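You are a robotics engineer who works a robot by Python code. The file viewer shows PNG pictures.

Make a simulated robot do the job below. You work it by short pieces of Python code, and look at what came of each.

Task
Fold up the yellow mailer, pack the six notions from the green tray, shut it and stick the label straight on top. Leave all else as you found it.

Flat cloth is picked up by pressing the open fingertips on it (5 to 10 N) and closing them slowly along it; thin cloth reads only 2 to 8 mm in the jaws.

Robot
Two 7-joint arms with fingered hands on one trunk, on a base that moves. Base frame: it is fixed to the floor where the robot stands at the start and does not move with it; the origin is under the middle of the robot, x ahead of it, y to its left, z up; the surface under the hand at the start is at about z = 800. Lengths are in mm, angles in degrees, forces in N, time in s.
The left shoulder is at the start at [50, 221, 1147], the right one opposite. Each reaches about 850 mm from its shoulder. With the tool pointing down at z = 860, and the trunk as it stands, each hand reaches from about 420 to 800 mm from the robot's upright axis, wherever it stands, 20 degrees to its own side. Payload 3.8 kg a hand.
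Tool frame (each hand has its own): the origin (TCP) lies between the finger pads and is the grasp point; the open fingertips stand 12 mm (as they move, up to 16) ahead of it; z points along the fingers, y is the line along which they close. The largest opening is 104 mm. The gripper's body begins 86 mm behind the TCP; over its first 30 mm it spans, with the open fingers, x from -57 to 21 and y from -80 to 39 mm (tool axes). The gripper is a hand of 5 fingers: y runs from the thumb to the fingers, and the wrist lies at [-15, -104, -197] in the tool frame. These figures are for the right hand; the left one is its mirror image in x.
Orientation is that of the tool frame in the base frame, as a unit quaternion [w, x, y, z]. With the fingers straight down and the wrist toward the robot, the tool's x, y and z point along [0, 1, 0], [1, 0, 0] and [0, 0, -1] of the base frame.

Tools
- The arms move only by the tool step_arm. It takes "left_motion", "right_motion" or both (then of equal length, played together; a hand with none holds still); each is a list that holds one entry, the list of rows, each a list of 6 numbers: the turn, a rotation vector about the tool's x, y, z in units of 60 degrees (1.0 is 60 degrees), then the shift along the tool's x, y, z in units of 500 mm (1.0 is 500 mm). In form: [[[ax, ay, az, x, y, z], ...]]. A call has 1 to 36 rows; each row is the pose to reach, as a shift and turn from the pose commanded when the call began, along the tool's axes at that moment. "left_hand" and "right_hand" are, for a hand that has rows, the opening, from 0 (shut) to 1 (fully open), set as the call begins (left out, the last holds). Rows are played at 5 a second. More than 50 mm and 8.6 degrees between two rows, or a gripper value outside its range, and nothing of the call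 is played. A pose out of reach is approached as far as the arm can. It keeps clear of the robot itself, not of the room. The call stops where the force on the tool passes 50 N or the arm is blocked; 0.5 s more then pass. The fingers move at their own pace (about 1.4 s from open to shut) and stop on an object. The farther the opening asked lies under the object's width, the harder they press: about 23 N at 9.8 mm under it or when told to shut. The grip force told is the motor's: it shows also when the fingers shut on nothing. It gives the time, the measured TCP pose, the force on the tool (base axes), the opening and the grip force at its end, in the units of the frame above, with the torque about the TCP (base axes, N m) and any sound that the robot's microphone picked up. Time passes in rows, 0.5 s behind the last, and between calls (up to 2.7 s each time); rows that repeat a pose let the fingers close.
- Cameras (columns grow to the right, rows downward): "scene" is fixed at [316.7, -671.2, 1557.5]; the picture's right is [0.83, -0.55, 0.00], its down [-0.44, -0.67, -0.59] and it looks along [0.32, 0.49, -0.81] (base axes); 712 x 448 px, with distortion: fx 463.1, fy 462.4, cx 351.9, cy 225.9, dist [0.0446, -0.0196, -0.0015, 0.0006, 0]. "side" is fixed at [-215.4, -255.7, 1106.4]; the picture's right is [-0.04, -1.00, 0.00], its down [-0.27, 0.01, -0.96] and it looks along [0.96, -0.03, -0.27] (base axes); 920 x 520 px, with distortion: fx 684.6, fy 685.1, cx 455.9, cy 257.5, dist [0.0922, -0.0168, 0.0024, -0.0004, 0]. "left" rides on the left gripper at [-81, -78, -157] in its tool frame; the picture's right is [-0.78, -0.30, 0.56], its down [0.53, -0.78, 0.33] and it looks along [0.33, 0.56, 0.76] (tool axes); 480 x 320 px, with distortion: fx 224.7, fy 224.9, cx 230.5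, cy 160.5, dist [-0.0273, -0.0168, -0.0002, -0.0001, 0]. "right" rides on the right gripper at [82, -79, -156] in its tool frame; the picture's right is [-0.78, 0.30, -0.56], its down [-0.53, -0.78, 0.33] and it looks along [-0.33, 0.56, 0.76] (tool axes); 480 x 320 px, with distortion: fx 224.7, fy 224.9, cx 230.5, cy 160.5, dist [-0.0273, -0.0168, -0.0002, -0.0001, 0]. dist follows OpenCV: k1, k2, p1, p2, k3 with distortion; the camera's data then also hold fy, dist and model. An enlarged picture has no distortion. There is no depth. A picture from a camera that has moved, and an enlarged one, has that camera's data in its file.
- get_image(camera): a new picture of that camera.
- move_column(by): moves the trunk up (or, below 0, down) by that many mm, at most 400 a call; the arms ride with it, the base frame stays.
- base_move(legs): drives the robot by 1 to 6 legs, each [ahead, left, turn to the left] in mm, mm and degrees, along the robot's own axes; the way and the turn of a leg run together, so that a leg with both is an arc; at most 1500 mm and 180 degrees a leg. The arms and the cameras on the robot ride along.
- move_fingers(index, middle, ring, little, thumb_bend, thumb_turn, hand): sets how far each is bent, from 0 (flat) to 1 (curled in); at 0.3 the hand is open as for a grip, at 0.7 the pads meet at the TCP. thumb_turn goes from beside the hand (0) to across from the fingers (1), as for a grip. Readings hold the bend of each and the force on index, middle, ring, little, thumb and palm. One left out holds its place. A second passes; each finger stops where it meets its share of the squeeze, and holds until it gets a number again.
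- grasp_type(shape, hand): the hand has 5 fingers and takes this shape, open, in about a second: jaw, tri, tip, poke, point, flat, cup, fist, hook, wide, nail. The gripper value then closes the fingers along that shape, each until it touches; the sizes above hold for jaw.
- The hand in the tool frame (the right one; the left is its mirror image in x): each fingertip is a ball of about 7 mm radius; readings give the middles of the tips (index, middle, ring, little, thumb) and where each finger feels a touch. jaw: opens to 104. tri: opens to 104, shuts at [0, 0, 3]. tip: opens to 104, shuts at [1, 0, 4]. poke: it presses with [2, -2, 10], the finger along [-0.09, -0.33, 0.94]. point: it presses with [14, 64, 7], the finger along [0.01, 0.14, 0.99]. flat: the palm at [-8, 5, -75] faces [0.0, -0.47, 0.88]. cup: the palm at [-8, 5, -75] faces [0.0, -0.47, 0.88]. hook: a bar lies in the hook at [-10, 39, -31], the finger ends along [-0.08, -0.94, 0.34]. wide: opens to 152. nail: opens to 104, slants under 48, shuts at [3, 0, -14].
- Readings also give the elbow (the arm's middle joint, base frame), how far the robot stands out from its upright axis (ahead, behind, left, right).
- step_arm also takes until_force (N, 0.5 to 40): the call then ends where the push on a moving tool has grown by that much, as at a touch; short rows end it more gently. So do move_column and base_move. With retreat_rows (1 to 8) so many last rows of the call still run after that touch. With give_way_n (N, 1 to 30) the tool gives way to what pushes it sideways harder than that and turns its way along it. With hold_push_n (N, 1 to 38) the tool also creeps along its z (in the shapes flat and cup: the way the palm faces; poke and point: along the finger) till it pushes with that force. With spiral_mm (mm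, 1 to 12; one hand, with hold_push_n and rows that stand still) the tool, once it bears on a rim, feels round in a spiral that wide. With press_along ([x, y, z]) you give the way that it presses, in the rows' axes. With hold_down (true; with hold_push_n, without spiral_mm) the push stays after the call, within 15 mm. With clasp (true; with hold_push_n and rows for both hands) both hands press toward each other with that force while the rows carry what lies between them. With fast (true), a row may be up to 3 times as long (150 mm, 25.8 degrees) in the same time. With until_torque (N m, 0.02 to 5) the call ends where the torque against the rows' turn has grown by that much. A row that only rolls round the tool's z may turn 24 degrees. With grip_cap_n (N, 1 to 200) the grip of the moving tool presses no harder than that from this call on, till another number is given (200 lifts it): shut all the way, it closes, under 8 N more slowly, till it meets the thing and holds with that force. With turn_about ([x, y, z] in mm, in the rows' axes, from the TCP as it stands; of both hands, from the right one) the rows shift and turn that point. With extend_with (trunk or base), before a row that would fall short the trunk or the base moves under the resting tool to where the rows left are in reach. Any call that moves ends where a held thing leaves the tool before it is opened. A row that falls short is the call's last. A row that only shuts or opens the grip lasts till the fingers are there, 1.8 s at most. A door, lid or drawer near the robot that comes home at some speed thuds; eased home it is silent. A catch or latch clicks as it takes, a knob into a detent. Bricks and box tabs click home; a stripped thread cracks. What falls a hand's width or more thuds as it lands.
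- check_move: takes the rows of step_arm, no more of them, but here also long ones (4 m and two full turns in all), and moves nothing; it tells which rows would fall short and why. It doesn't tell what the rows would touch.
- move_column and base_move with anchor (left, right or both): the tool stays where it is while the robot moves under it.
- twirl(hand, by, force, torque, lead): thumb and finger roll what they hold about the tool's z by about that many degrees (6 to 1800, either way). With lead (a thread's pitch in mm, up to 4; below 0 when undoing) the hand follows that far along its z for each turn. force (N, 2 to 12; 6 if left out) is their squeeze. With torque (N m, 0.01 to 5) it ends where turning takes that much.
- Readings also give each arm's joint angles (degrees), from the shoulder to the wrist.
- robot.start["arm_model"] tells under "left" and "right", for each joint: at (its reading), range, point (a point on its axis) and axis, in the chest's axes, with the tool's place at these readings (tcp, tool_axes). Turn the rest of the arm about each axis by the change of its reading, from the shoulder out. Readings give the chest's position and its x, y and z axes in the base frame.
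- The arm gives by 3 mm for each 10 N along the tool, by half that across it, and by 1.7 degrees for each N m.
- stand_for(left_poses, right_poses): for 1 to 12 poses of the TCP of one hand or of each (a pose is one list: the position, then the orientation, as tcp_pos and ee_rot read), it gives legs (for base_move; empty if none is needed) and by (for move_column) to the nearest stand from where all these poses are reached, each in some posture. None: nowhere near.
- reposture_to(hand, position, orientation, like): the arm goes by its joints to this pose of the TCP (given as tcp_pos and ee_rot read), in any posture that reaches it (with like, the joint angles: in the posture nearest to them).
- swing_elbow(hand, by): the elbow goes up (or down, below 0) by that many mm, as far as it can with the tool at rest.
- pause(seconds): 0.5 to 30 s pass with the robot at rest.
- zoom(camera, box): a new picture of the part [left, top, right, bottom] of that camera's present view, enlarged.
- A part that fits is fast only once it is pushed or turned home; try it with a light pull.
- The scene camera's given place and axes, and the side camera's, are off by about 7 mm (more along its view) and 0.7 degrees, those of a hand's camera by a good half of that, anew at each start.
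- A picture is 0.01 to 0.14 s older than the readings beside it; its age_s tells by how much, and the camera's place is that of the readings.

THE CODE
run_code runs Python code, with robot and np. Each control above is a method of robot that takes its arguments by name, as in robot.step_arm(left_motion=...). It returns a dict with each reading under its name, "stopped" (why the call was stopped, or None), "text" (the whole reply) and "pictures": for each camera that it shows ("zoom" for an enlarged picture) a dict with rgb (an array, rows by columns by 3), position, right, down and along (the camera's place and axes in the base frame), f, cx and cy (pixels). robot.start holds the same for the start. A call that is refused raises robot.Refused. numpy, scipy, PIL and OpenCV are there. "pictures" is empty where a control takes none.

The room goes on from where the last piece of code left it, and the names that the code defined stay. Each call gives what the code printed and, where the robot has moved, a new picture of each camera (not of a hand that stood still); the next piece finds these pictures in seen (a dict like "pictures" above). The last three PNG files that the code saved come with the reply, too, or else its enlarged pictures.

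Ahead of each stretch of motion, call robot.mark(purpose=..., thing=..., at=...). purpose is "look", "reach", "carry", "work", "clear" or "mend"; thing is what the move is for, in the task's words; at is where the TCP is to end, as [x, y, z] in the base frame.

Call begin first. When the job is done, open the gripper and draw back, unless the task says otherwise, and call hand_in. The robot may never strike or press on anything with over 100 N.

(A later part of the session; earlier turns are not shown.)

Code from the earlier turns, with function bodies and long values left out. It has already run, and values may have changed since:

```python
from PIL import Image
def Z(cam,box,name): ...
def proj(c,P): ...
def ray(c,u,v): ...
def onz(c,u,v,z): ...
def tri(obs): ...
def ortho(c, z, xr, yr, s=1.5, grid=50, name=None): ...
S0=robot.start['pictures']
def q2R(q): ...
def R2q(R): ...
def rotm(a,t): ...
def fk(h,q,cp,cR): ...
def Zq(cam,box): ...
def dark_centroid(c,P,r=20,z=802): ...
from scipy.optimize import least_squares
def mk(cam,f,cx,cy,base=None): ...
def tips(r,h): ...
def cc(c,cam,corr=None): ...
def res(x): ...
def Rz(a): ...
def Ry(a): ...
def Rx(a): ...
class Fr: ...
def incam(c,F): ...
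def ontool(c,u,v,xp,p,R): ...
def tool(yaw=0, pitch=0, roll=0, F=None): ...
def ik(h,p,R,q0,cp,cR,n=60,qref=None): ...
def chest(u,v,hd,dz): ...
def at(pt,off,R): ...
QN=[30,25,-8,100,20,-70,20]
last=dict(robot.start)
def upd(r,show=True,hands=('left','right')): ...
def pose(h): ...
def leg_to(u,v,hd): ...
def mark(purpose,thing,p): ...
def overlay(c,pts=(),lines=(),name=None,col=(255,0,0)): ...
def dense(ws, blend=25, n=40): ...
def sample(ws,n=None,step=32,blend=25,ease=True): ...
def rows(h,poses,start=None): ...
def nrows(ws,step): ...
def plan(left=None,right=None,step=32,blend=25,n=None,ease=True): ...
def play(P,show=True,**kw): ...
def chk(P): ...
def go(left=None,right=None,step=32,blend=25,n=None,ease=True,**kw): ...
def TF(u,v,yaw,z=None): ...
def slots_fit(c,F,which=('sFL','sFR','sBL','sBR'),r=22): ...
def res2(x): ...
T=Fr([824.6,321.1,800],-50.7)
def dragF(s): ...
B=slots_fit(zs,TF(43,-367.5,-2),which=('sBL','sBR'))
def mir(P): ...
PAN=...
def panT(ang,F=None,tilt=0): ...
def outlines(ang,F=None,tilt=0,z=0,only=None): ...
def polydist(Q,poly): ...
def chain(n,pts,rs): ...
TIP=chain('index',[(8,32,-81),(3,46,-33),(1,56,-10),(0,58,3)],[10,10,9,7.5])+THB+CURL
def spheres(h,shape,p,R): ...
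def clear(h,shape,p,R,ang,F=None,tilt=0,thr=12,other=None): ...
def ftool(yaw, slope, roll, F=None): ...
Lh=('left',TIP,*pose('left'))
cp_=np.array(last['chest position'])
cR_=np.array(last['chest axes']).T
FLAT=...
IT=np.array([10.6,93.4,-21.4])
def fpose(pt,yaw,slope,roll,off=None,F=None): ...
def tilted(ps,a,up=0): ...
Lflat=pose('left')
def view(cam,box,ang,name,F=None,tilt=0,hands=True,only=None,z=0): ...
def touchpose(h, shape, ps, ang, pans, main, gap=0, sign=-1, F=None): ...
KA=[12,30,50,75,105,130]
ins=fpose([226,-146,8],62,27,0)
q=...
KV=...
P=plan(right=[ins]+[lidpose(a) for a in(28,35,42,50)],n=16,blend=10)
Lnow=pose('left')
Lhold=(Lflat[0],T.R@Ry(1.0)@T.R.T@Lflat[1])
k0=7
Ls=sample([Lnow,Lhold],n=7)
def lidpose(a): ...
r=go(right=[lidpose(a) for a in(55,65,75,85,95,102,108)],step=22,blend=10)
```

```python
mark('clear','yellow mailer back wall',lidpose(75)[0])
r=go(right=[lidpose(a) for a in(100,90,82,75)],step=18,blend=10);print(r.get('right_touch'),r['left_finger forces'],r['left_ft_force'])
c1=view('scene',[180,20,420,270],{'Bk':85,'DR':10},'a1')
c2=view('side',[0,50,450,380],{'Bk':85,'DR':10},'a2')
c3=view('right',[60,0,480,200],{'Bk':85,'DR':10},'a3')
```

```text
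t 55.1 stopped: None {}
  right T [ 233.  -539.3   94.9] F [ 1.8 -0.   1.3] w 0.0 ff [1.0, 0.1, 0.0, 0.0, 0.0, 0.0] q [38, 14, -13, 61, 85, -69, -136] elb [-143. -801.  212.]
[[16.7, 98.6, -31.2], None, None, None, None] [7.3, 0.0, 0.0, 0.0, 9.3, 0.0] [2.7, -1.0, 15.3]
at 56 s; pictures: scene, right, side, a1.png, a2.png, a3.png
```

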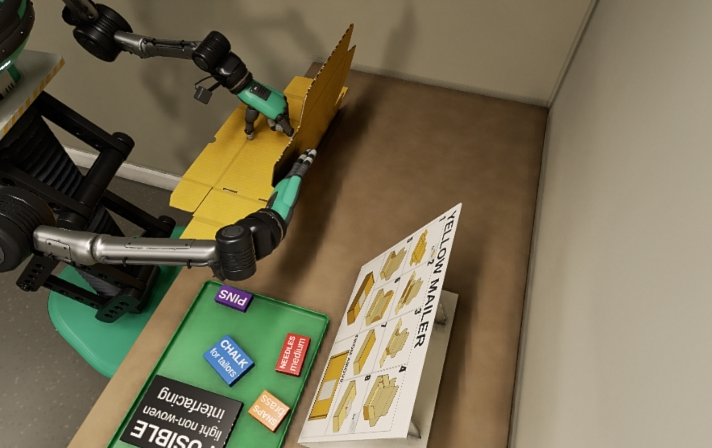

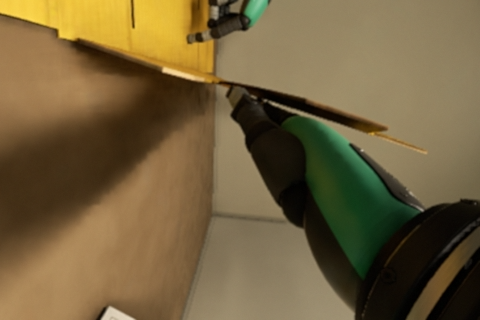

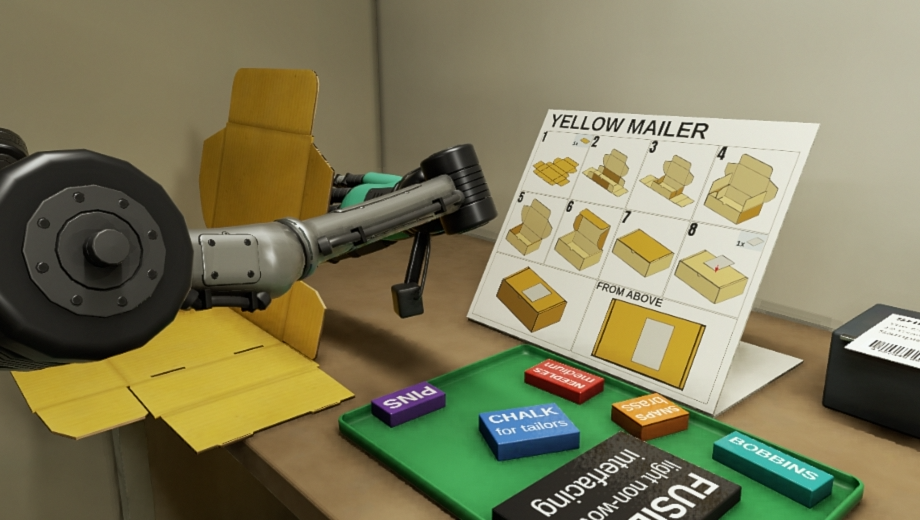

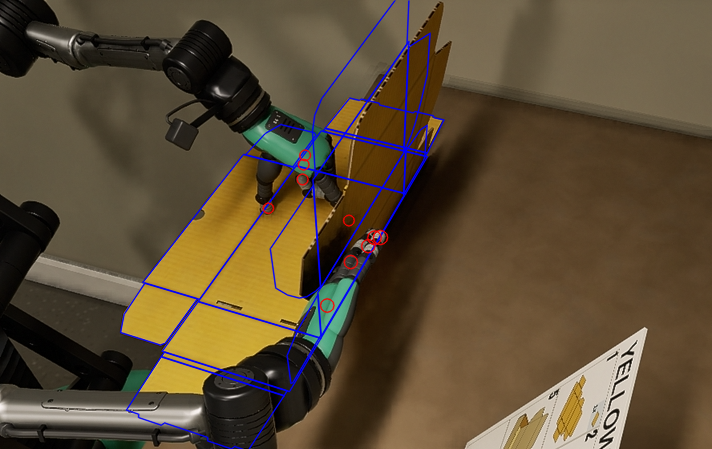

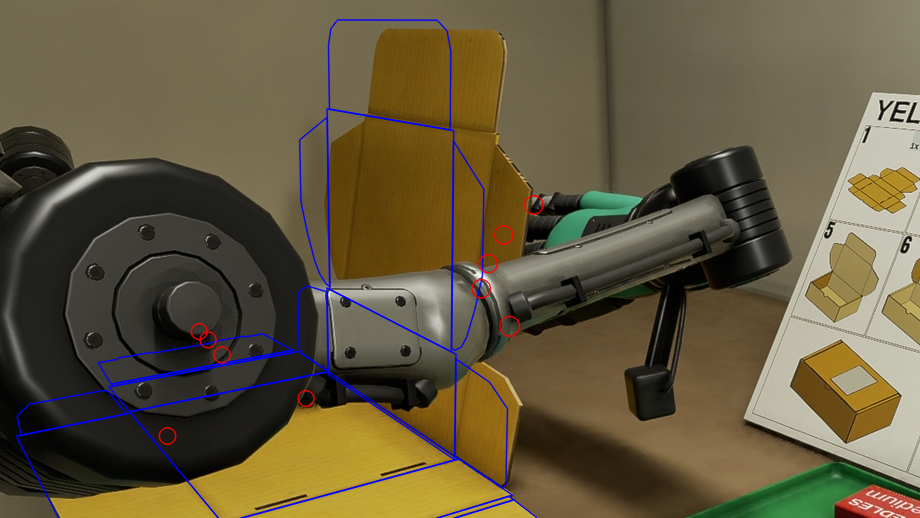

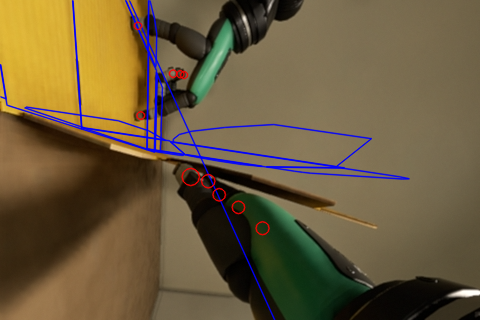

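```python
def lidpose(a):
    r,y,yaw,sl,ro=[np.interp(a,KA,KV[:,k]) for k in range(5)]
    ps=fpose([80+r*np.cos(np.radians(a)),y,r*np.sin(np.radians(a))],yaw,sl,ro)
    return touchpose('right',FLAT,ps,{'Bk':a},['Bk','lid','DR'],'lid')
print(clear('right',FLAT,*lidpose(45),{'Bk':45}))
mark('clear','yellow mailer back wall',lidpose(45)[0])
r=go(right=[lidpose(a) for a in(65,55,45)],step=18,blend=10);print(r.get('right_touch'),r['left_finger forces'],r['left_ft_force'])
c1=view('scene',[200,20,440,270],{'Bk':55},'a1')
c2=view('side',[0,50,450,380],{'Bk':55},'a2')
```

```text
{'DR': (0.0, 'middle')}
t 59.6 stopped: None {}
  right T [ 260.  -576.9   19.3] F [ 0.2 -0.9  0.2] w 0.0 ff [0.1, 0.0, 0.1, 0.0, 0.0, 0.0] q [41, 12, -10, 45, 81, -58, -112] elb [-127. -788.  223.]
None [7.3, 0.1, 0.0, 0.1, 9.1, 0.0] [2.3, -0.8, 14.1]
at 60 s; pictures: scene, right, side, a1.png, a2.png
```

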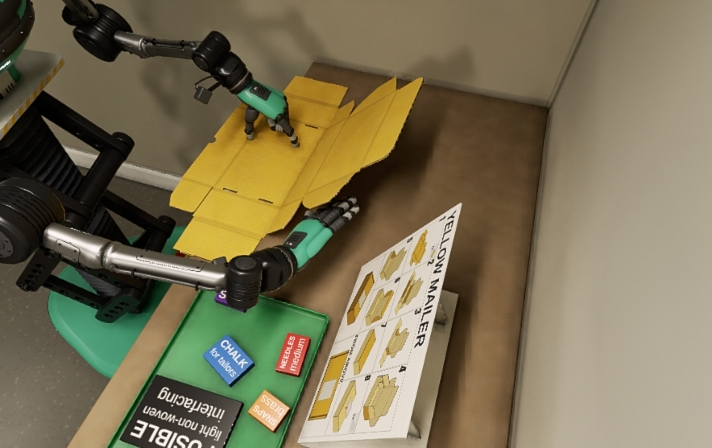

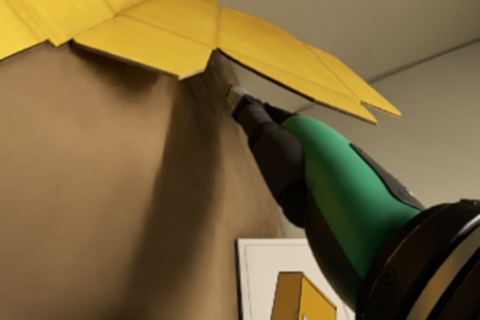

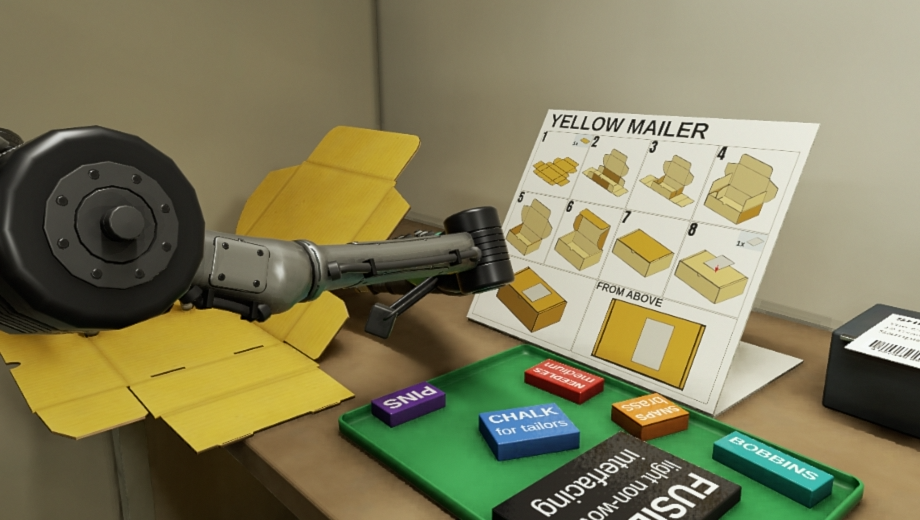

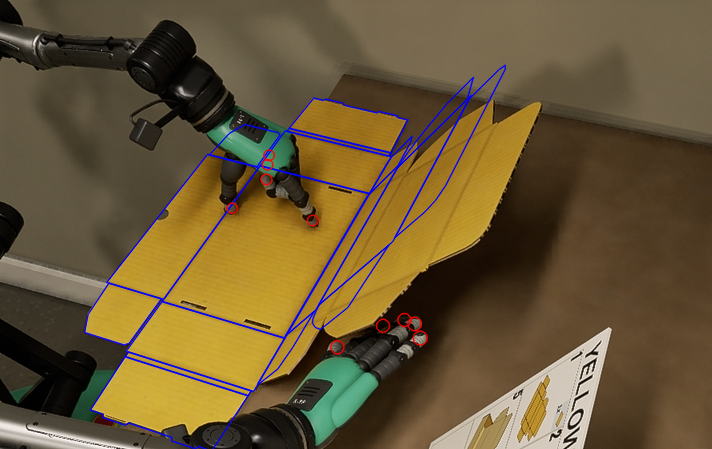

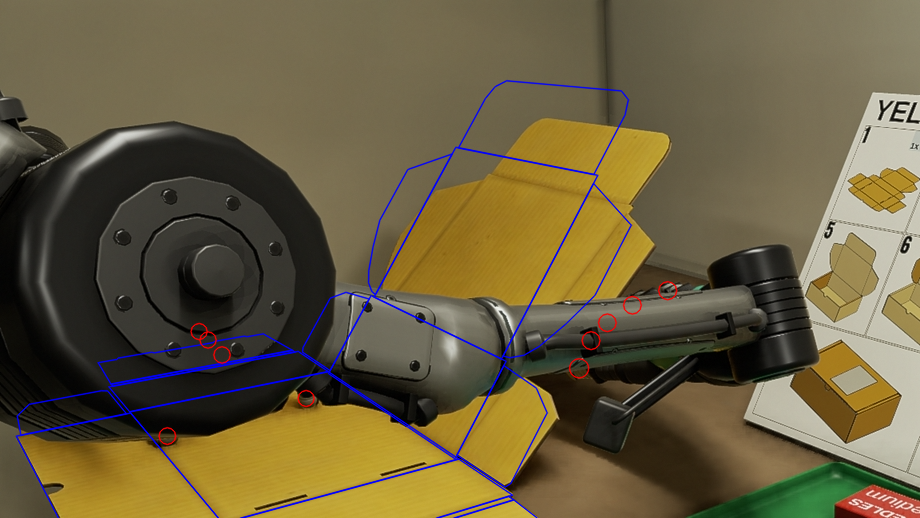

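```python
def fit(pts,free,ang=None,F=None,posefree=False,tilt=0):
    ang=dict(ang or {});F=F or B
    def mkF(x): return Fr(F.o+[x[-3],x[-2],0],F.yaw+x[-1]) if posefree else F
    def rs(x):
        a=dict(ang);a.update(zip(free,x));TT=panT(a,mkF(x),tilt);r=[]
        for c,n,xy,uv in pts:
            xyz=list(xy)+[0]*(3-len(xy));P=TT[n][0]@np.array(xyz,float)+TT[n][1];r+=list((proj(c,P)-uv)/c['f']*np.linalg.norm(P-c['position']))
        return np.r_[r,[(x[i]-ang.get(k,0))*0.01 for i,k in enumerate(free)]]
    s=least_squares(rs,[ang.get(k,0) for k in free]+([0,0,0] if posefree else []))
    ang.update({k:round(float(v),1) for k,v in zip(free,s.x)});G=mkF(s.x)
    print(ang,'res',np.round(s.fun[:2*len(pts)],1).tolist(),T.l(G.o).round(1),round(G.yaw-T.yaw,1));return (ang,G) if posefree else ang
A=fit([(c2,'BR',(139.5,-201),(557,418)),(c2,'lid',(313,118.5),(488,174)),(c2,'lid',(313,-118.5),(629,205)),(c2,'DR',(281.5,-187.5),(653,245)),(c2,'DL',(281.5,187.5),(432,193)),(c1,'DL',(281.5,187.5),(493,101)),(c2,'tuck',(385,92),(543,118))],['Bk','lid','DR','DL','tuck'],{'Bk':45})
```

```text
{'Bk': 47.1, 'lid': -3.2, 'DR': 6.9, 'DL': -1.4, 'tuck': 2.4} res [-1.1, -0.6, 0.0, -1.8, 2.7, -0.3, 1.3, -1.4, 4.3, -2.8, 1.5, -2.8, 3.0, -3.2] [  43.2 -368.     3. ] -2.1
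at 60 s; pictures: none, as the robot has not moved
```

```python
Lp=(B.w([8,243,10]),tool(0,0,-11,F=B))
for a in(100,120,135,150,160,172):
    print(a,{k:v for k,v in clear('left',TIP,*Lp,{'Bk':a,'lid':5 if a<165 else 0},thr=25).items() if k not in('IL','SL','OL','TABLE')})
q,e,pts=ik('left',*Lp,last['left_joint angles'],cp_,cR_,qref=last['left_joint angles']);print(q.round(0),e,T.l(pts[3]),T.l(pts[5]))
KA2=[45,70,95,115,135,155,175];KV2=np.array([[132,-118,76,15,-28],[118,-102,88,16,-48],[108,-92,102,22,-48],[102,-88,108,28,-28],[98,-86,108,33,-5],[96,-86,104,36,8],[94,-86,100,38,5]])
def lidpose2(a):
    r,y,yaw,sl,ro=[np.interp(a,KA2,KV2[:,k]) for k in range(5)]
    ps=fpose([80+r*np.cos(np.radians(a)),y,r*np.sin(np.radians(a))],yaw,sl,ro)
    return touchpose('right',FLAT,ps,{'Bk':a},['Bk','lid'],'lid')
q=last['right_joint angles']
for a in(50,65,80,95,110,125,140,155,172):
    p,R=lidpose2(a);q,e,pts=ik('right',p,R,q,cp_,cR_,qref=QN)
    print(a,B.l(p+R@IT).round(0),clear('right',FLAT,p,R,{'Bk':a,'DR':10}),q.round(0),round(e,1))
```

```text
100 {'WALL': (23.3, 'flange')}
120 {'DL': (21.3, 'cam'), 'WALL': (23.3, 'flange')}
135 {'WALL': (23.3, 'flange')}
150 {'WALL': (23.3, 'flange')}
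160 {'WALL': (23.3, 'flange')}
172 {'WALL': (23.3, 'flange')}
[ 18.  27.   5.  80.  48. -67. -21.] 0.0026484848624304964 [-348.48693703 -189.37403145  186.90867431] [-42.25747403 -69.25345746 203.81820219]
50 [ 174. -115.   90.] {'lid': (0.1, 'middle'), 'DR': (-10.0, 'index')} [  36.    7.    1.   57.   68.  -66. -113.] 0.0
65 [ 145. -105.  103.] {'lid': (0.1, 'middle'), 'DR': (-3.3, 'palm')} [  37.    7.   -1.   60.   70.  -71. -124.] 0.0
80 [111. -98. 110.] {'lid': (0.0, 'index'), 'DR': (-3.5, 'thumb')} [  37.    7.   -4.   63.   70.  -76. -127.] 0.0
95 [ 79. -92. 108.] {'lid': (0.0, 'index'), 'DR': (-1.4, 'thumb')} [  39.    7.   -8.   63.   69.  -82. -129.] 0.0
110 [ 53. -89. 100.] {'lid': (0.0, 'index'), 'DR': (-2.7, 'thumb')} [  39.    8.  -12.   65.   67.  -86. -113.] 0.0
125 [ 29. -87.  87.] {'lid': (-0.0, 'index'), 'DR': (-0.5, 'thumb')} [ 36.  10. -16.  70.  65. -89. -95.] 0.0
140 [ 10. -86.  69.] {'lid': (0.0, 'index'), 'DR': (6.3, 'thumb')} [ 32.  12. -19.  76.  63. -89. -78.] 0.0
155 [ -4. -86.  47.] {'Bk': (4.8, 'middle'), 'lid': (0.0, 'index')} [ 27.  14. -20.  81.  62. -87. -65.] 0.0
172 [-12. -86.  21.] {'base': (10.3, 'middle'), 'Bk': (0.0, 'middle'), 'lid': (0.3, 'index')} [ 23.  16. -23.  84.  60. -82. -64.] 0.0
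at 60 s; pictures: none, as the robot has not moved
```

```python
p,R=pose('left');Lp=(B.w([8,240,9.5]),tool(0,-0.3,-9,F=B))
mark('reach','yellow mailer left side flap',Lp[0])
go(left=[(p+[0,0,26],R),(Lp[0]+[0,0,24],Lp[1]),(Lp[0]+[0,0,4],Lp[1])],step=35,blend=15)
p,R=pose('left')
r=play({'left':[(Lp[0]+[0,0,1],Lp[1])]*4},hold_push_n=17,hold_down=True);print(r.get('left_touch'),B.l(tips(last,'left')).round(1))
```

```text
t 62.9 stopped: None {}
  left T [  56.5 -127.9   11.3] F [-1.9  0.   5.4] w 96.8 ff [5.6, 0.1, 0.1, 0.0, 0.8, 0.1] q [16, 31, 0, 82, 49, -63, -16] elb [-360. -177.  194.]
t 64.3 stopped: None {}
  left T [  60.  -129.4   10.8] F [-5.5  2.  16.3] w 103.2 ff [10.9, 0.1, 0.0, 0.0, 6.0, 0.0] q [17, 31, 0, 81, 49, -63, -17] elb [-355. -171.  193.]
[[0.7, 58.1, 7.3], None, None, None, [1.1, -61.4, 6.5]] [[ 65.8 238.4   6. ]
 [  4.3 255.2  52.9]
 [  1.5 272.6  59.7]
 [ -0.  285.   62.6]
 [-53.5 239.3   6.9]]
at 64 s; pictures: scene, left, side
```

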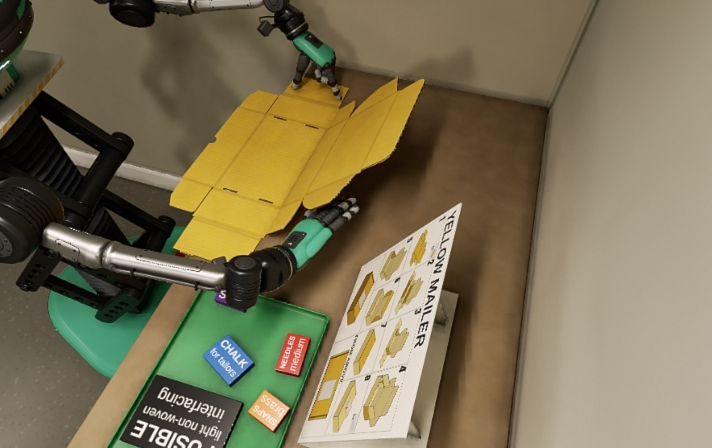

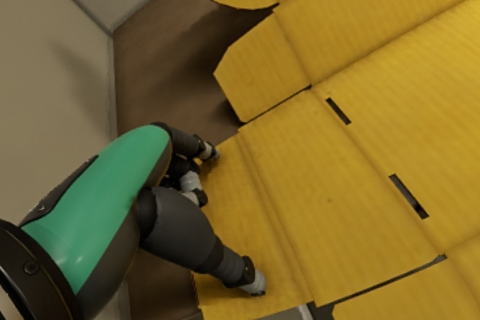

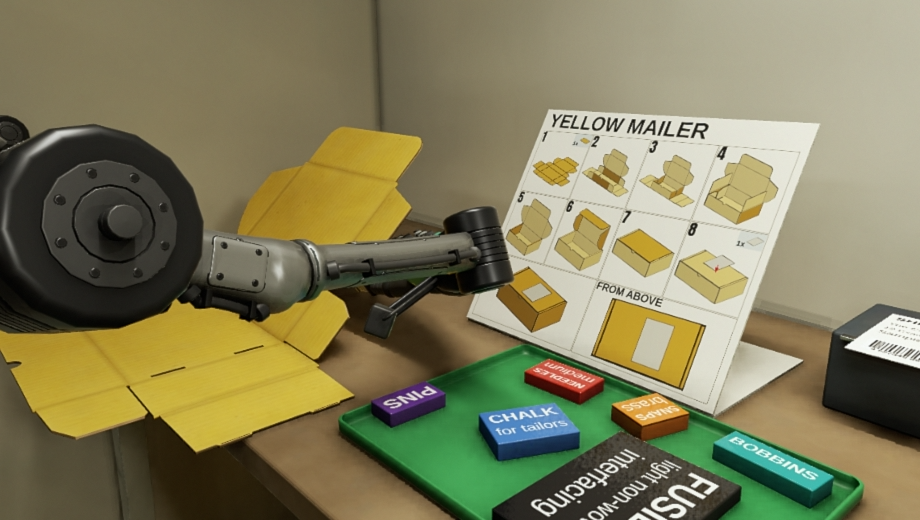

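```python
sc=cc(S0['scene'],'scene')
for z in(700,800,900,1000): print(z,T.l(onz(sc,128,152,z)).round(0),T.l(onz(sc,62,72,z+150)).round(0))
def cmdpose(h):
    p,R=pose(h);F=np.array(last[h+'_ft_force'])@R
    if np.linalg.norm(F)<2.5: return p,R
    return p-R@(F*[.15,.15,.3]),R
def play(P,show=True,comp=False,**kw):
    a={h+'_motion':[rows(h,p,cmdpose(h) if comp else None)] for h,p in P.items()}
    return upd(robot.step_arm(**a,**kw),show,hands=list(P))
mark('work','yellow mailer back wall',lidpose2(140)[0])
r=go(right=[lidpose2(a) for a in(52,65,80,95,110,125,140)],step=26,blend=12);print(r.get('right_touch'),r['left_finger forces'],r['left_ft_force'])
c1=view('scene',[100,20,400,280],{'Bk':140},'a1')
c2=view('left',[100,0,480,250],{'Bk':140},'a2')
```

```text
700 [-370. -380. -100.] [-534. -307.   50.]
800 [-274. -455.    0.] [-395. -408.  150.]
900 [-179. -530.  100.] [-256. -510.  250.]
1000 [ -83. -605.  200.] [-116. -611.  350.]
t 69.2 stopped: None {}
  right T [  87.7 -538.7   38.2] F [ 2.3 -5.2  0.9] w 0.0 ff [3.7, 0.1, 0.1, 0.0, 6.8, 0.0] q [35, 18, -27, 75, 72, -84, -76] elb [-158. -814.  204.]
[[15.2, 101.8, -27.1], None, None, None, [47.6, 60.4, -47.8]] [10.2, 0.0, 0.0, 0.0, 6.6, 0.0] [0.8, -1.4, 16.7]
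at 70 s; pictures: scene, right, left, side, a1.png, a2.png
```

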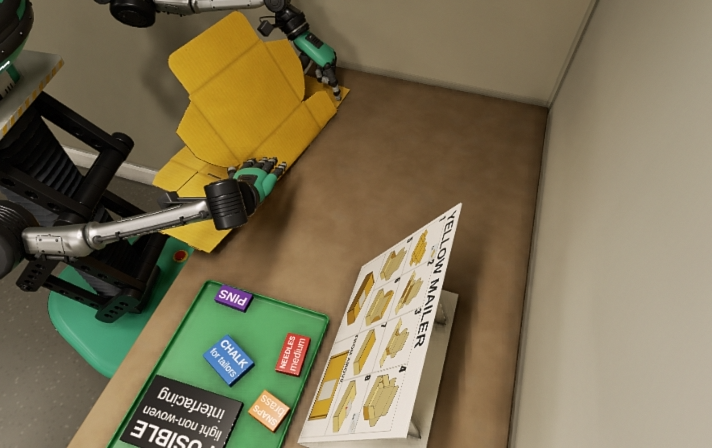

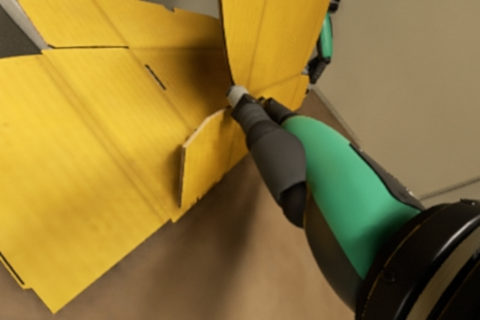

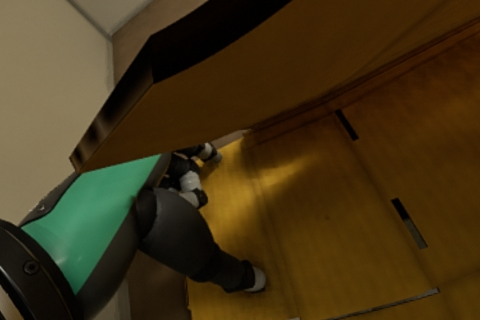

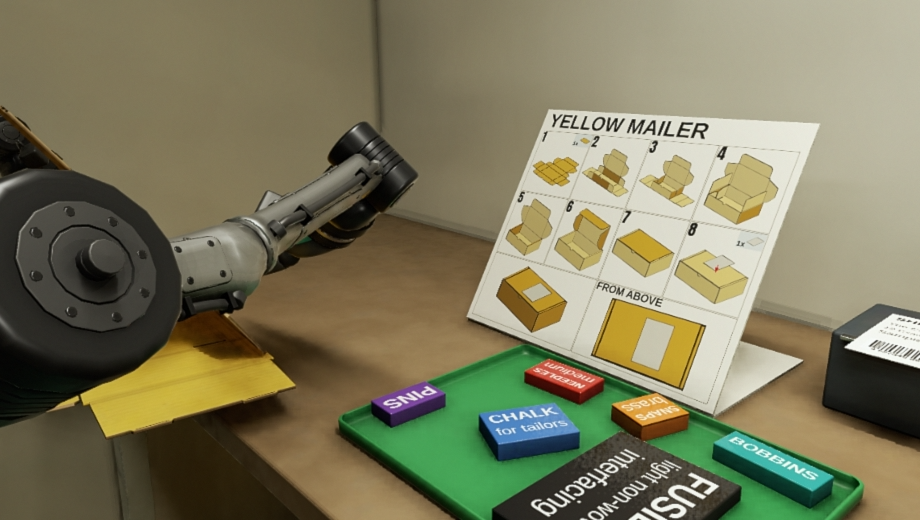

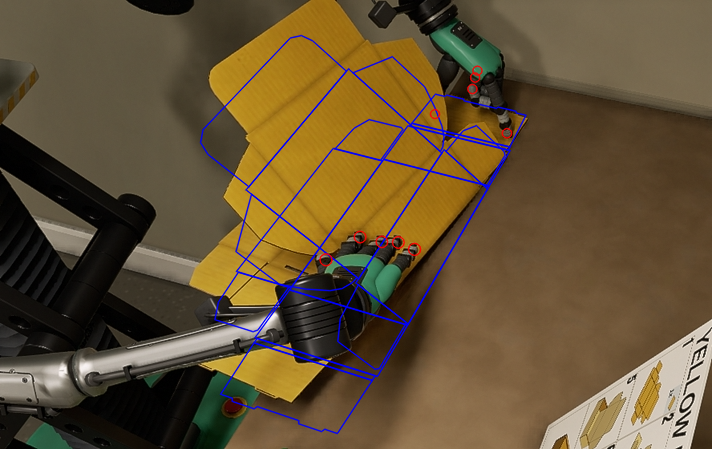

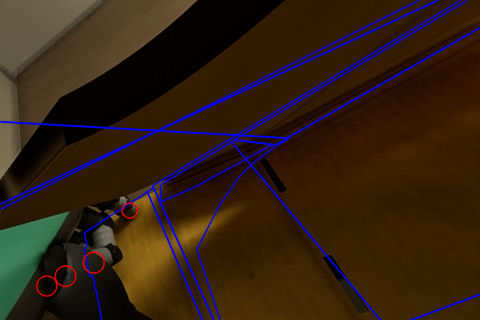

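```python
def show(cam,box,name):
    c=cc(Zq(cam,box),cam);Image.fromarray(c['rgb']).save(name+'.png');return c
c1=show('scene',[140,0,370,260],'a1');c2=show('side',[40,280,320,450],'a2');c3=show('right',[120,30,330,230],'a3')
```

```text
at 73 s; pictures: a1.png, a2.png, a3.png
```

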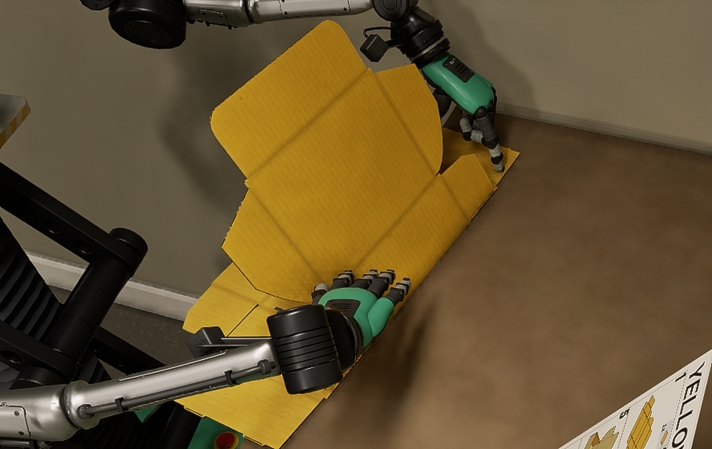

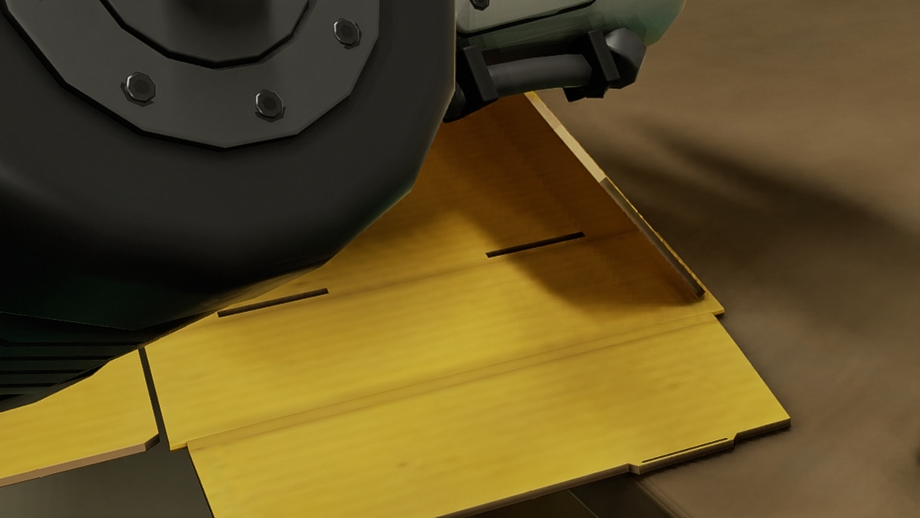

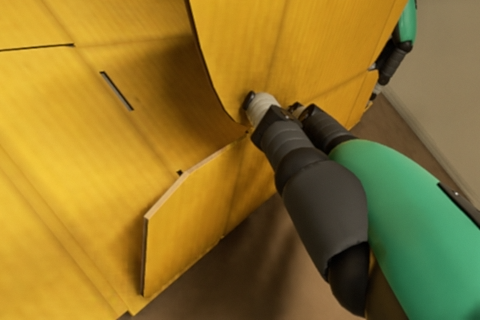

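```python
pts=[(c2,'base',(-42,-122.2),(273,303)),(c2,'base',(42,-122.2),(535,245)),(c2,'IR',(73.3,-290.3),(790,420)),(c1,'IL',(73.3,290.3),(519,153)),
(c1,'lid',(313,-118.5,-3),(245,180)),(c1,'lid',(313,118.5,-3),(372,70)),(c1,'DR',(281.5,-187.5,-3),(222,246)),(c1,'DR',(226,-187.5,-3),(256,289)),(c1,'DL',(281.5,187.5,-3),(413,63)),(c2,'BR',(139.5,-201,-1.5),(602,180)),(c3,'BR',(139.5,-201,-1.5),(146,217)),(c1,'Bk',(158.5,125.5,-3),(442,174))]
A,B=fit(pts,['Bk','lid','DR','DL','BR'],{'Bk':130},posefree=True)
print(B.l(tips(last,'right')).round(0),B.l(tips(last,'left')).round(0))
print([T.l(B.w([x,y,0])).round(0) for x,y in[(80,-129),(-80,-129),(80,129),(-80,129),(75,-290)]])
```

```text
{'Bk': 119.3, 'lid': 1.9, 'DR': 0.5, 'DL': 4.4, 'BR': 1.5} res [-1.2, 0.2, -0.5, 0.2, -0.5, 1.3, 2.1, -1.9, 0.2, 3.2, -0.5, -3.3, -0.2, 2.5, 0.9, 1.0, 0.4, 0.9, 0.8, 1.0, 0.6, -0.9, -0.6, -1.3] [  14.7 -360.6    3. ] -9.0
[[  48.  -84.   79.]
 [  66.  -70.   67.]
 [  89.  -69.   75.]
 [ 119.  -78.   87.]
 [  42. -139.   89.]] [[ 65. 239.   5.]
 [  5. 250.  53.]
 [  0. 267.  60.]
 [ -3. 279.  63.]
 [-48. 227.   7.]]
[array([  73., -501.,    3.]), array([ -85., -475.,    3.]), array([ 114., -246.,    3.]), array([ -44., -221.,    3.]), array([  43., -659.,    3.])]
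at 73 s; pictures: none, as the robot has not moved
```

```python
for a in(105,90,75,60,48):
    p,R=lidpose2(a);print(a,B.l(p+R@IT).round(0),clear('right',FLAT,p,R,{'Bk':a,'DR':10}))
mark('mend','yellow mailer back wall',lidpose(48)[0])
r=go(right=[lidpose2(a) for a in(105,90,75,60)]+[lidpose(48)],step=28,blend=12);print(r.get('right_touch'),r['left_finger forces'],r['left_ft_force'])
c1=view('scene',[170,20,440,280],{'Bk':52},'a1');c2=view('side',[50,90,450,450],{'Bk':52},'a2')
```

```text
105 [ 61. -90. 104.] {'lid': (0.0, 'index'), 'DR': (-2.9, 'thumb')}
90 [ 89. -94. 110.] {'lid': (-0.0, 'index'), 'DR': (-3.2, 'thumb')}
75 [ 122. -100.  109.] {'lid': (0.1, 'index'), 'DR': (-3.4, 'thumb')}
60 [ 155. -108.   99.] {'lid': (0.0, 'middle'), 'DR': (-6.2, 'middle')}
48 [ 177. -116.   88.] {'lid': (0.0, 'middle'), 'DR': (-10.0, 'index')}
t 77.6 stopped: None {}
  right T [ 208.2 -592.1   26.7] F [-0.4 -0.7 -0.5] w 95.9 ff [0.1, 0.0, 0.0, 0.0, 0.0, 0.0] q [23, 17, -11, 74, 76, -51, -99] elb [-204. -827.  178.]
None [11.5, 0.1, 0.0, 0.0, 6.4, 0.1] [1.2, -1.0, 17.4]
at 78 s; pictures: scene, right, side, a1.png, a2.png
```

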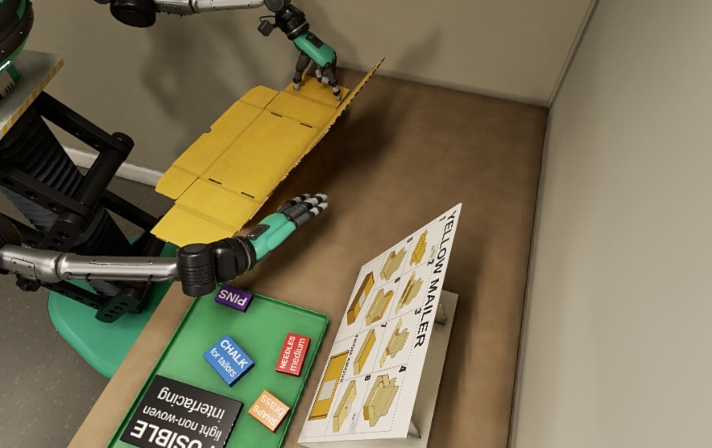

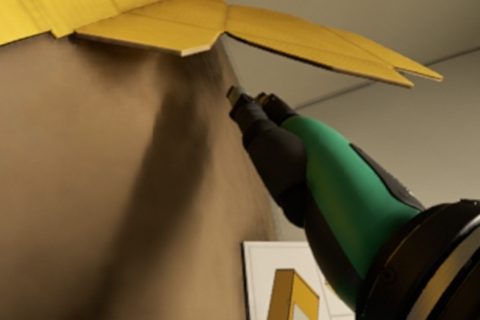

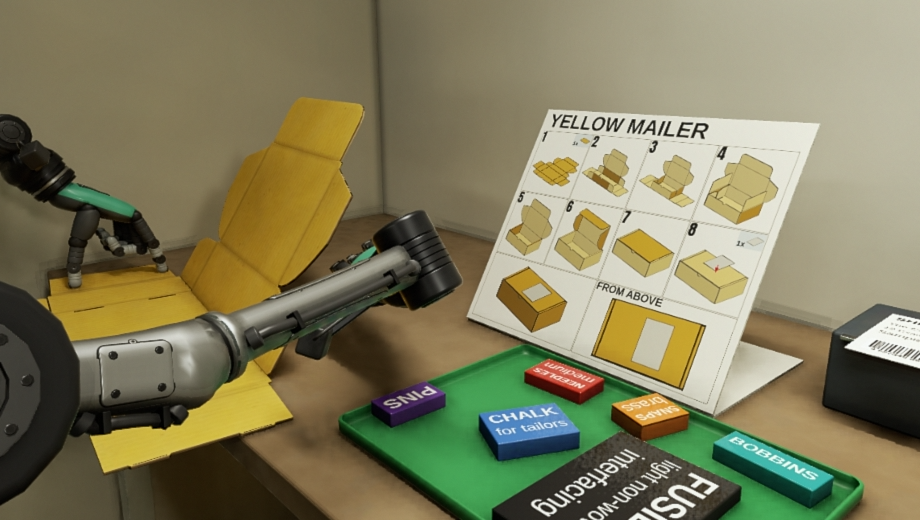

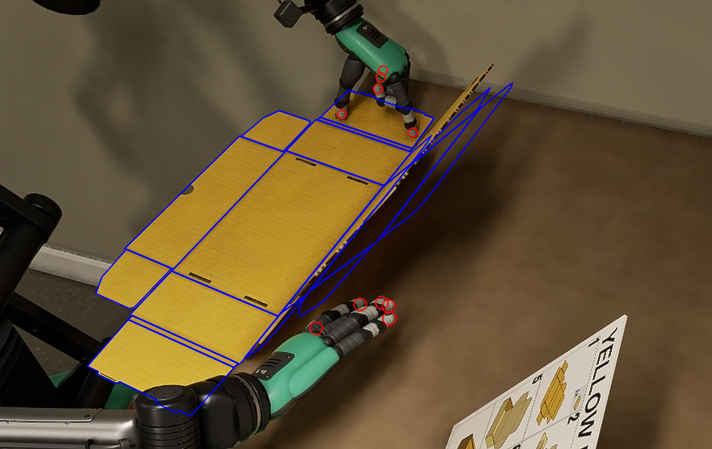

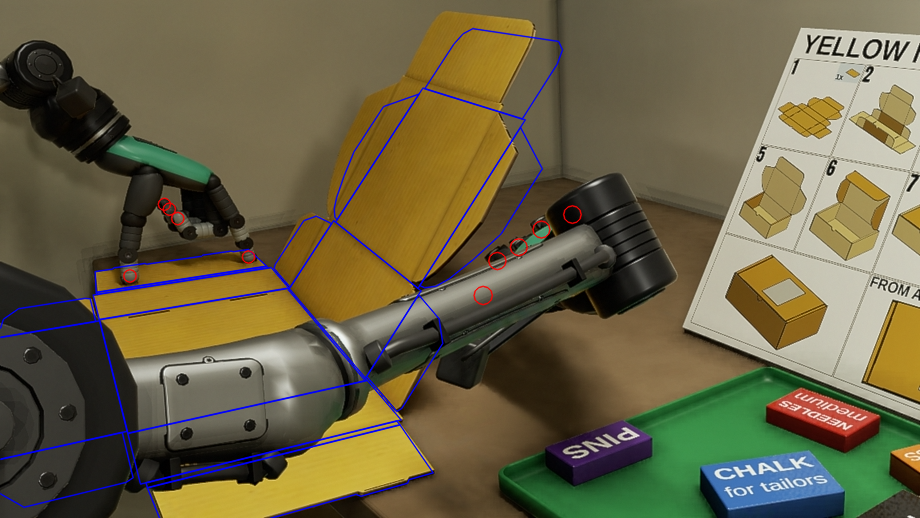

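```python
A=fit([(c2,'lid',(313,118.5),(405,75)),(c2,'lid',(313,-118.5),(503,108)),(c2,'DR',(281.5,-187.5),(516,150)),(c2,'DL',(281.5,187.5),(364,98)),(c2,'tuck',(385,92),(447,12)),(c2,'Bk',(158.5,-125.5),(415,287)),(c2,'BL',(139.5,201),(296,227))],['Bk','lid','DR','DL','tuck'],{'Bk':55})
c1=view('scene',[170,20,440,280],A,'a1');c2=view('side',[100,90,400,380],A,'a2')
```

```text
{'Bk': 55.9, 'lid': 1.9, 'DR': 5.8, 'DL': 3.0, 'tuck': 0.9} res [-0.6, 1.5, 0.7, -1.7, -0.9, 1.6, 1.3, -2.5, 0.5, -0.8, -0.2, 0.4, 4.2, -9.4] [  14.7 -360.6    3. ] -9.0
at 81 s; pictures: a1.png, a2.png
```

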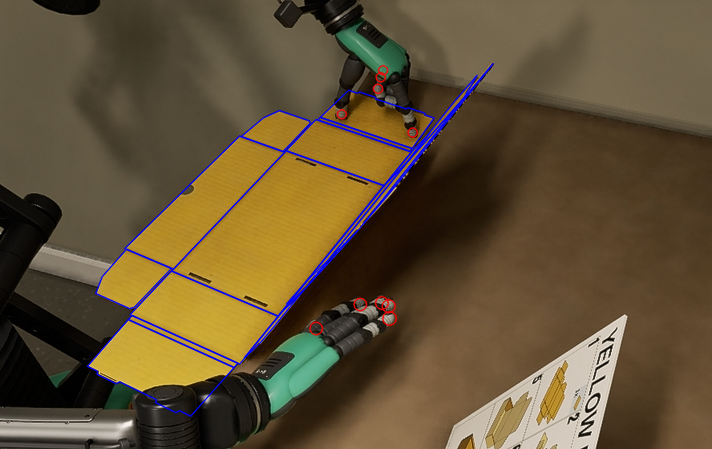

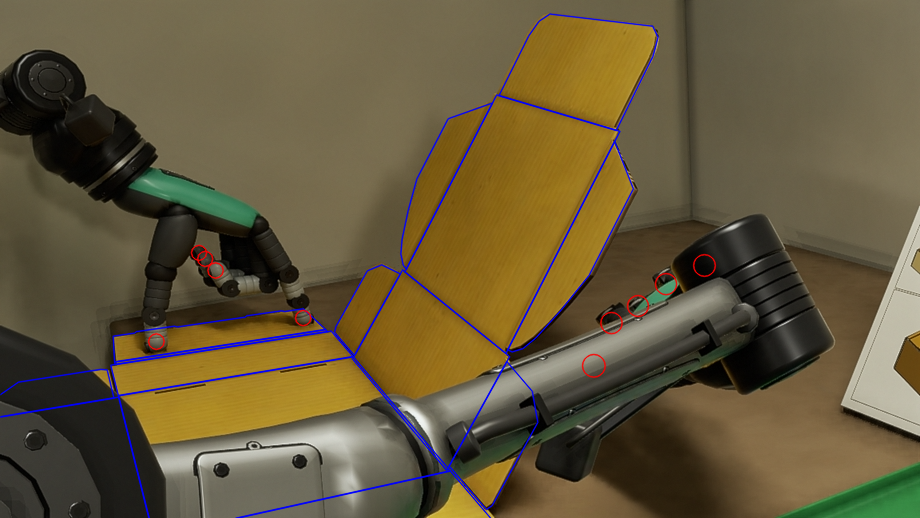

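```python
def partdist(h,shape,p,R,ang,pans,F=None):
    C,r,nm=spheres(h,shape,p,R);TT=panT(ang,F);d=np.min([polydist((C-TT[n][1])@TT[n][0],PAN[n][3])-r for n in pans],0);nm=np.array(nm)
    return {k:round(float(d[nm==k].min()),1) for k in dict.fromkeys(nm.tolist())}
Bn=TF(44,-364,0)
KA3=[56,70,90,110,130,150];KV3=np.array([[126,-106,78,12,-36],[124,-102,90,14,-54],[122,-98,104,22,-58],[120,-96,112,32,-42],[118,-96,112,40,-22],[116,-96,108,42,-5]])
def lidpose3(a,F=None,lid=0):
    r,y,yaw,sl,ro=[np.interp(a,KA3,KV3[:,k]) for k in range(5)]
    ps=fpose([80+r*np.cos(np.radians(a)),y,r*np.sin(np.radians(a))],yaw,sl,ro,F=F)
    return touchpose('right',FLAT,ps,{'Bk':a,'lid':lid},['Bk','lid'],'lid',F=F)
q=last['right_joint angles']
for a in(56,70,80,90,100,110,120,130,140,150):
    p,R=lidpose3(a,Bn);q,e,pts=ik('right',p,R,q,cp_,cR_,qref=QN)
    print(a,Bn.l(p+R@IT).round(0),partdist('right',FLAT,p,R,{'Bk':a,'DR':5},['Bk','lid','DR','BR'],Bn),q.round(0),round(e,1))
_=chk({'right':[lidpose3(a,Bn) for a in(56,70,90,110,130,150)]})
```

```text
56 [ 164. -106.   95.] {'index': -10.0, 'middle': -10.0, 'ring': -4.8, 'little': 8.7, 'thumb': -8.6, 'palm': -1.2, 'flange': 67.0, 'cam': 110.4} [  37.    4.    2.   54.   70.  -66. -120.] 0.0
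70 [ 138. -102.  111.] {'index': 0.5, 'middle': -0.9, 'ring': 8.7, 'little': 20.5, 'thumb': 2.2, 'palm': -3.0, 'flange': 60.0, 'cam': 117.9} [  43.    3.    2.   50.   70.  -75. -141.] 0.0
80 [ 112. -100.  119.] {'index': 0.5, 'middle': -0.0, 'ring': 12.5, 'little': 28.6, 'thumb': 0.4, 'palm': 3.6, 'flange': 58.7, 'cam': 125.8} [  44.    4.   -2.   53.   70.  -81. -141.] 0.0
90 [ 89. -98. 122.] {'index': 0.0, 'middle': 0.4, 'ring': 15.4, 'little': 34.5, 'thumb': 4.1, 'palm': 18.0, 'flange': 67.1, 'cam': 126.0} [  46.    5.   -5.   54.   69.  -85. -143.] 0.0
100 [ 68. -97. 121.] {'index': 0.0, 'middle': 4.0, 'ring': 23.5, 'little': 48.5, 'thumb': 3.5, 'palm': 31.3, 'flange': 81.2, 'cam': 125.3} [  46.    6.  -11.   58.   67.  -88. -133.] 0.0
110 [ 47. -96. 116.] {'index': -0.0, 'middle': 6.2, 'ring': 28.6, 'little': 57.6, 'thumb': 5.0, 'palm': 44.6, 'flange': 98.1, 'cam': 126.4} [  46.    7.  -15.   61.   65.  -91. -124.] 0.0
120 [ 28. -96. 107.] {'index': 0.0, 'middle': 8.9, 'ring': 32.8, 'little': 63.9, 'thumb': 4.6, 'palm': 53.1, 'flange': 108.9, 'cam': 125.4} [  43.    9.  -20.   69.   64.  -92. -110.] 0.0
130 [ 10. -96.  96.] {'index': 0.0, 'middle': 9.4, 'ring': 32.9, 'little': 63.9, 'thumb': 7.0, 'palm': 61.0, 'flange': 117.7, 'cam': 126.9} [ 40.  12. -23.  74.  62. -93. -96.] 0.0
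140 [ -5. -96.  81.] {'index': 0.0, 'middle': 9.1, 'ring': 30.2, 'little': 58.8, 'thumb': 9.5, 'palm': 64.9, 'flange': 119.7, 'cam': 130.1} [ 36.  14. -25.  79.  62. -92. -85.] 0.0
150 [-17. -96.  65.] {'index': -0.0, 'middle': 6.8, 'ring': 23.9, 'little': 48.2, 'thumb': 14.3, 'palm': 67.2, 'flange': 118.3, 'cam': 136.3} [ 33.  15. -26.  83.  61. -91. -75.] 0.0
every row is in reach
right fingertips at the last pose, as now bent (base frame): [[488.0, 13.0, 872.0], [512.0, 7.0, 864.0], [527.0, -8.0, 874.0], [536.0, -37.0, 889.0], [443.0, -8.0, 893.0]]
at 83 s; pictures: scene, side
```

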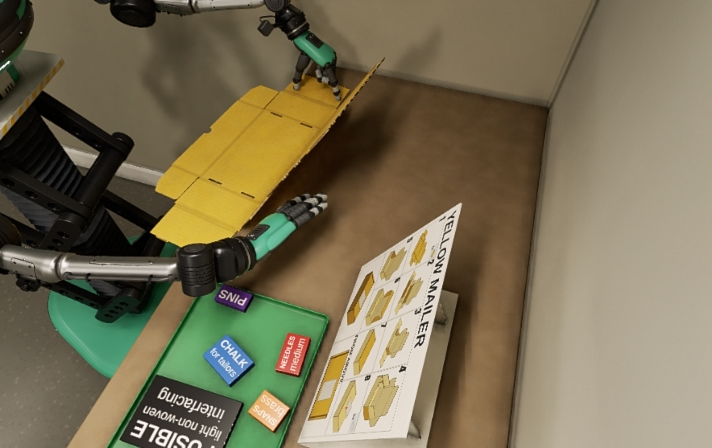

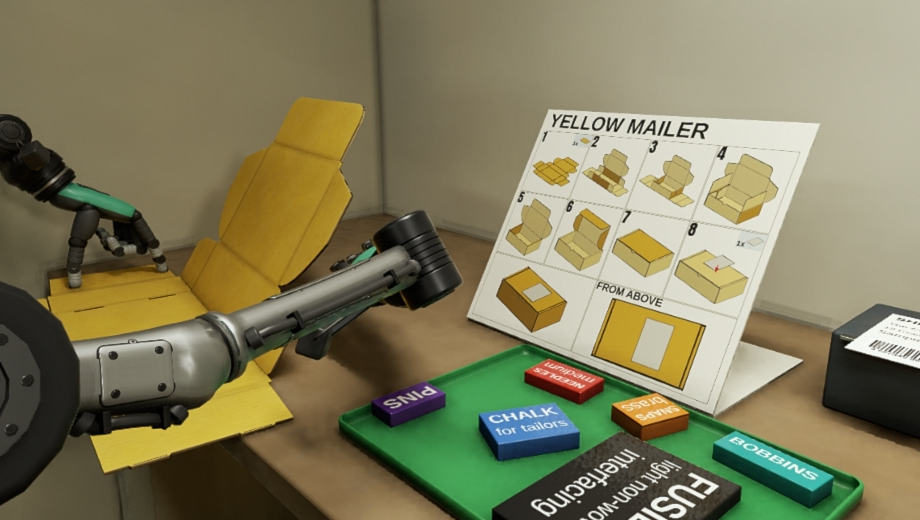

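```python
p,R=pose('left')
mark('work','yellow mailer back wall',lidpose3(148)[0])
R2=B.R@Ry(-0.5)@B.R.T@R
r=play({'left':[(p,R2)]*3},hold_push_n=25,hold_down=True)
r=go(right=[lidpose3(a) for a in(62,72,82,92,104,115)],step=24,blend=12);print(r.get('right_touch'),r['left_finger forces'],np.array(r['left_ft_force'])@T.R)
c1=view('scene',[130,0,400,280],{'Bk':115},'a1');c2=view('side',[40,280,320,450],{'Bk':115},'a2')
```

```text
t 83.9 stopped: None {}
  left T [  61.9 -130.3   11.1] F [ 2.7  1.3 25.9] w 87.6 ff [11.3, 0.0, 0.1, 0.0, 14.4, 0.1] q [18, 31, -1, 81, 49, -63, -18] elb [-351. -175.  196.]
t 88.2 stopped: None {}
  right T [ 109.1 -521.7  100.1] F [ 0.7 -0.2  0.1] w 0.0 ff [0.8, 0.0, 0.1, 0.1, 0.0, 0.0] q [34, 22, -28, 90, 72, -79, -98] elb [-162. -841.  206.]
[[16.0, 104.7, -25.0], None, None, None, None] [11.8, 0.0, 0.1, 0.0, 13.2, 0.1] [ 2.06869382  0.63285533 24.9       ]
at 89 s; pictures: scene, right, side, a1.png, a2.png
```

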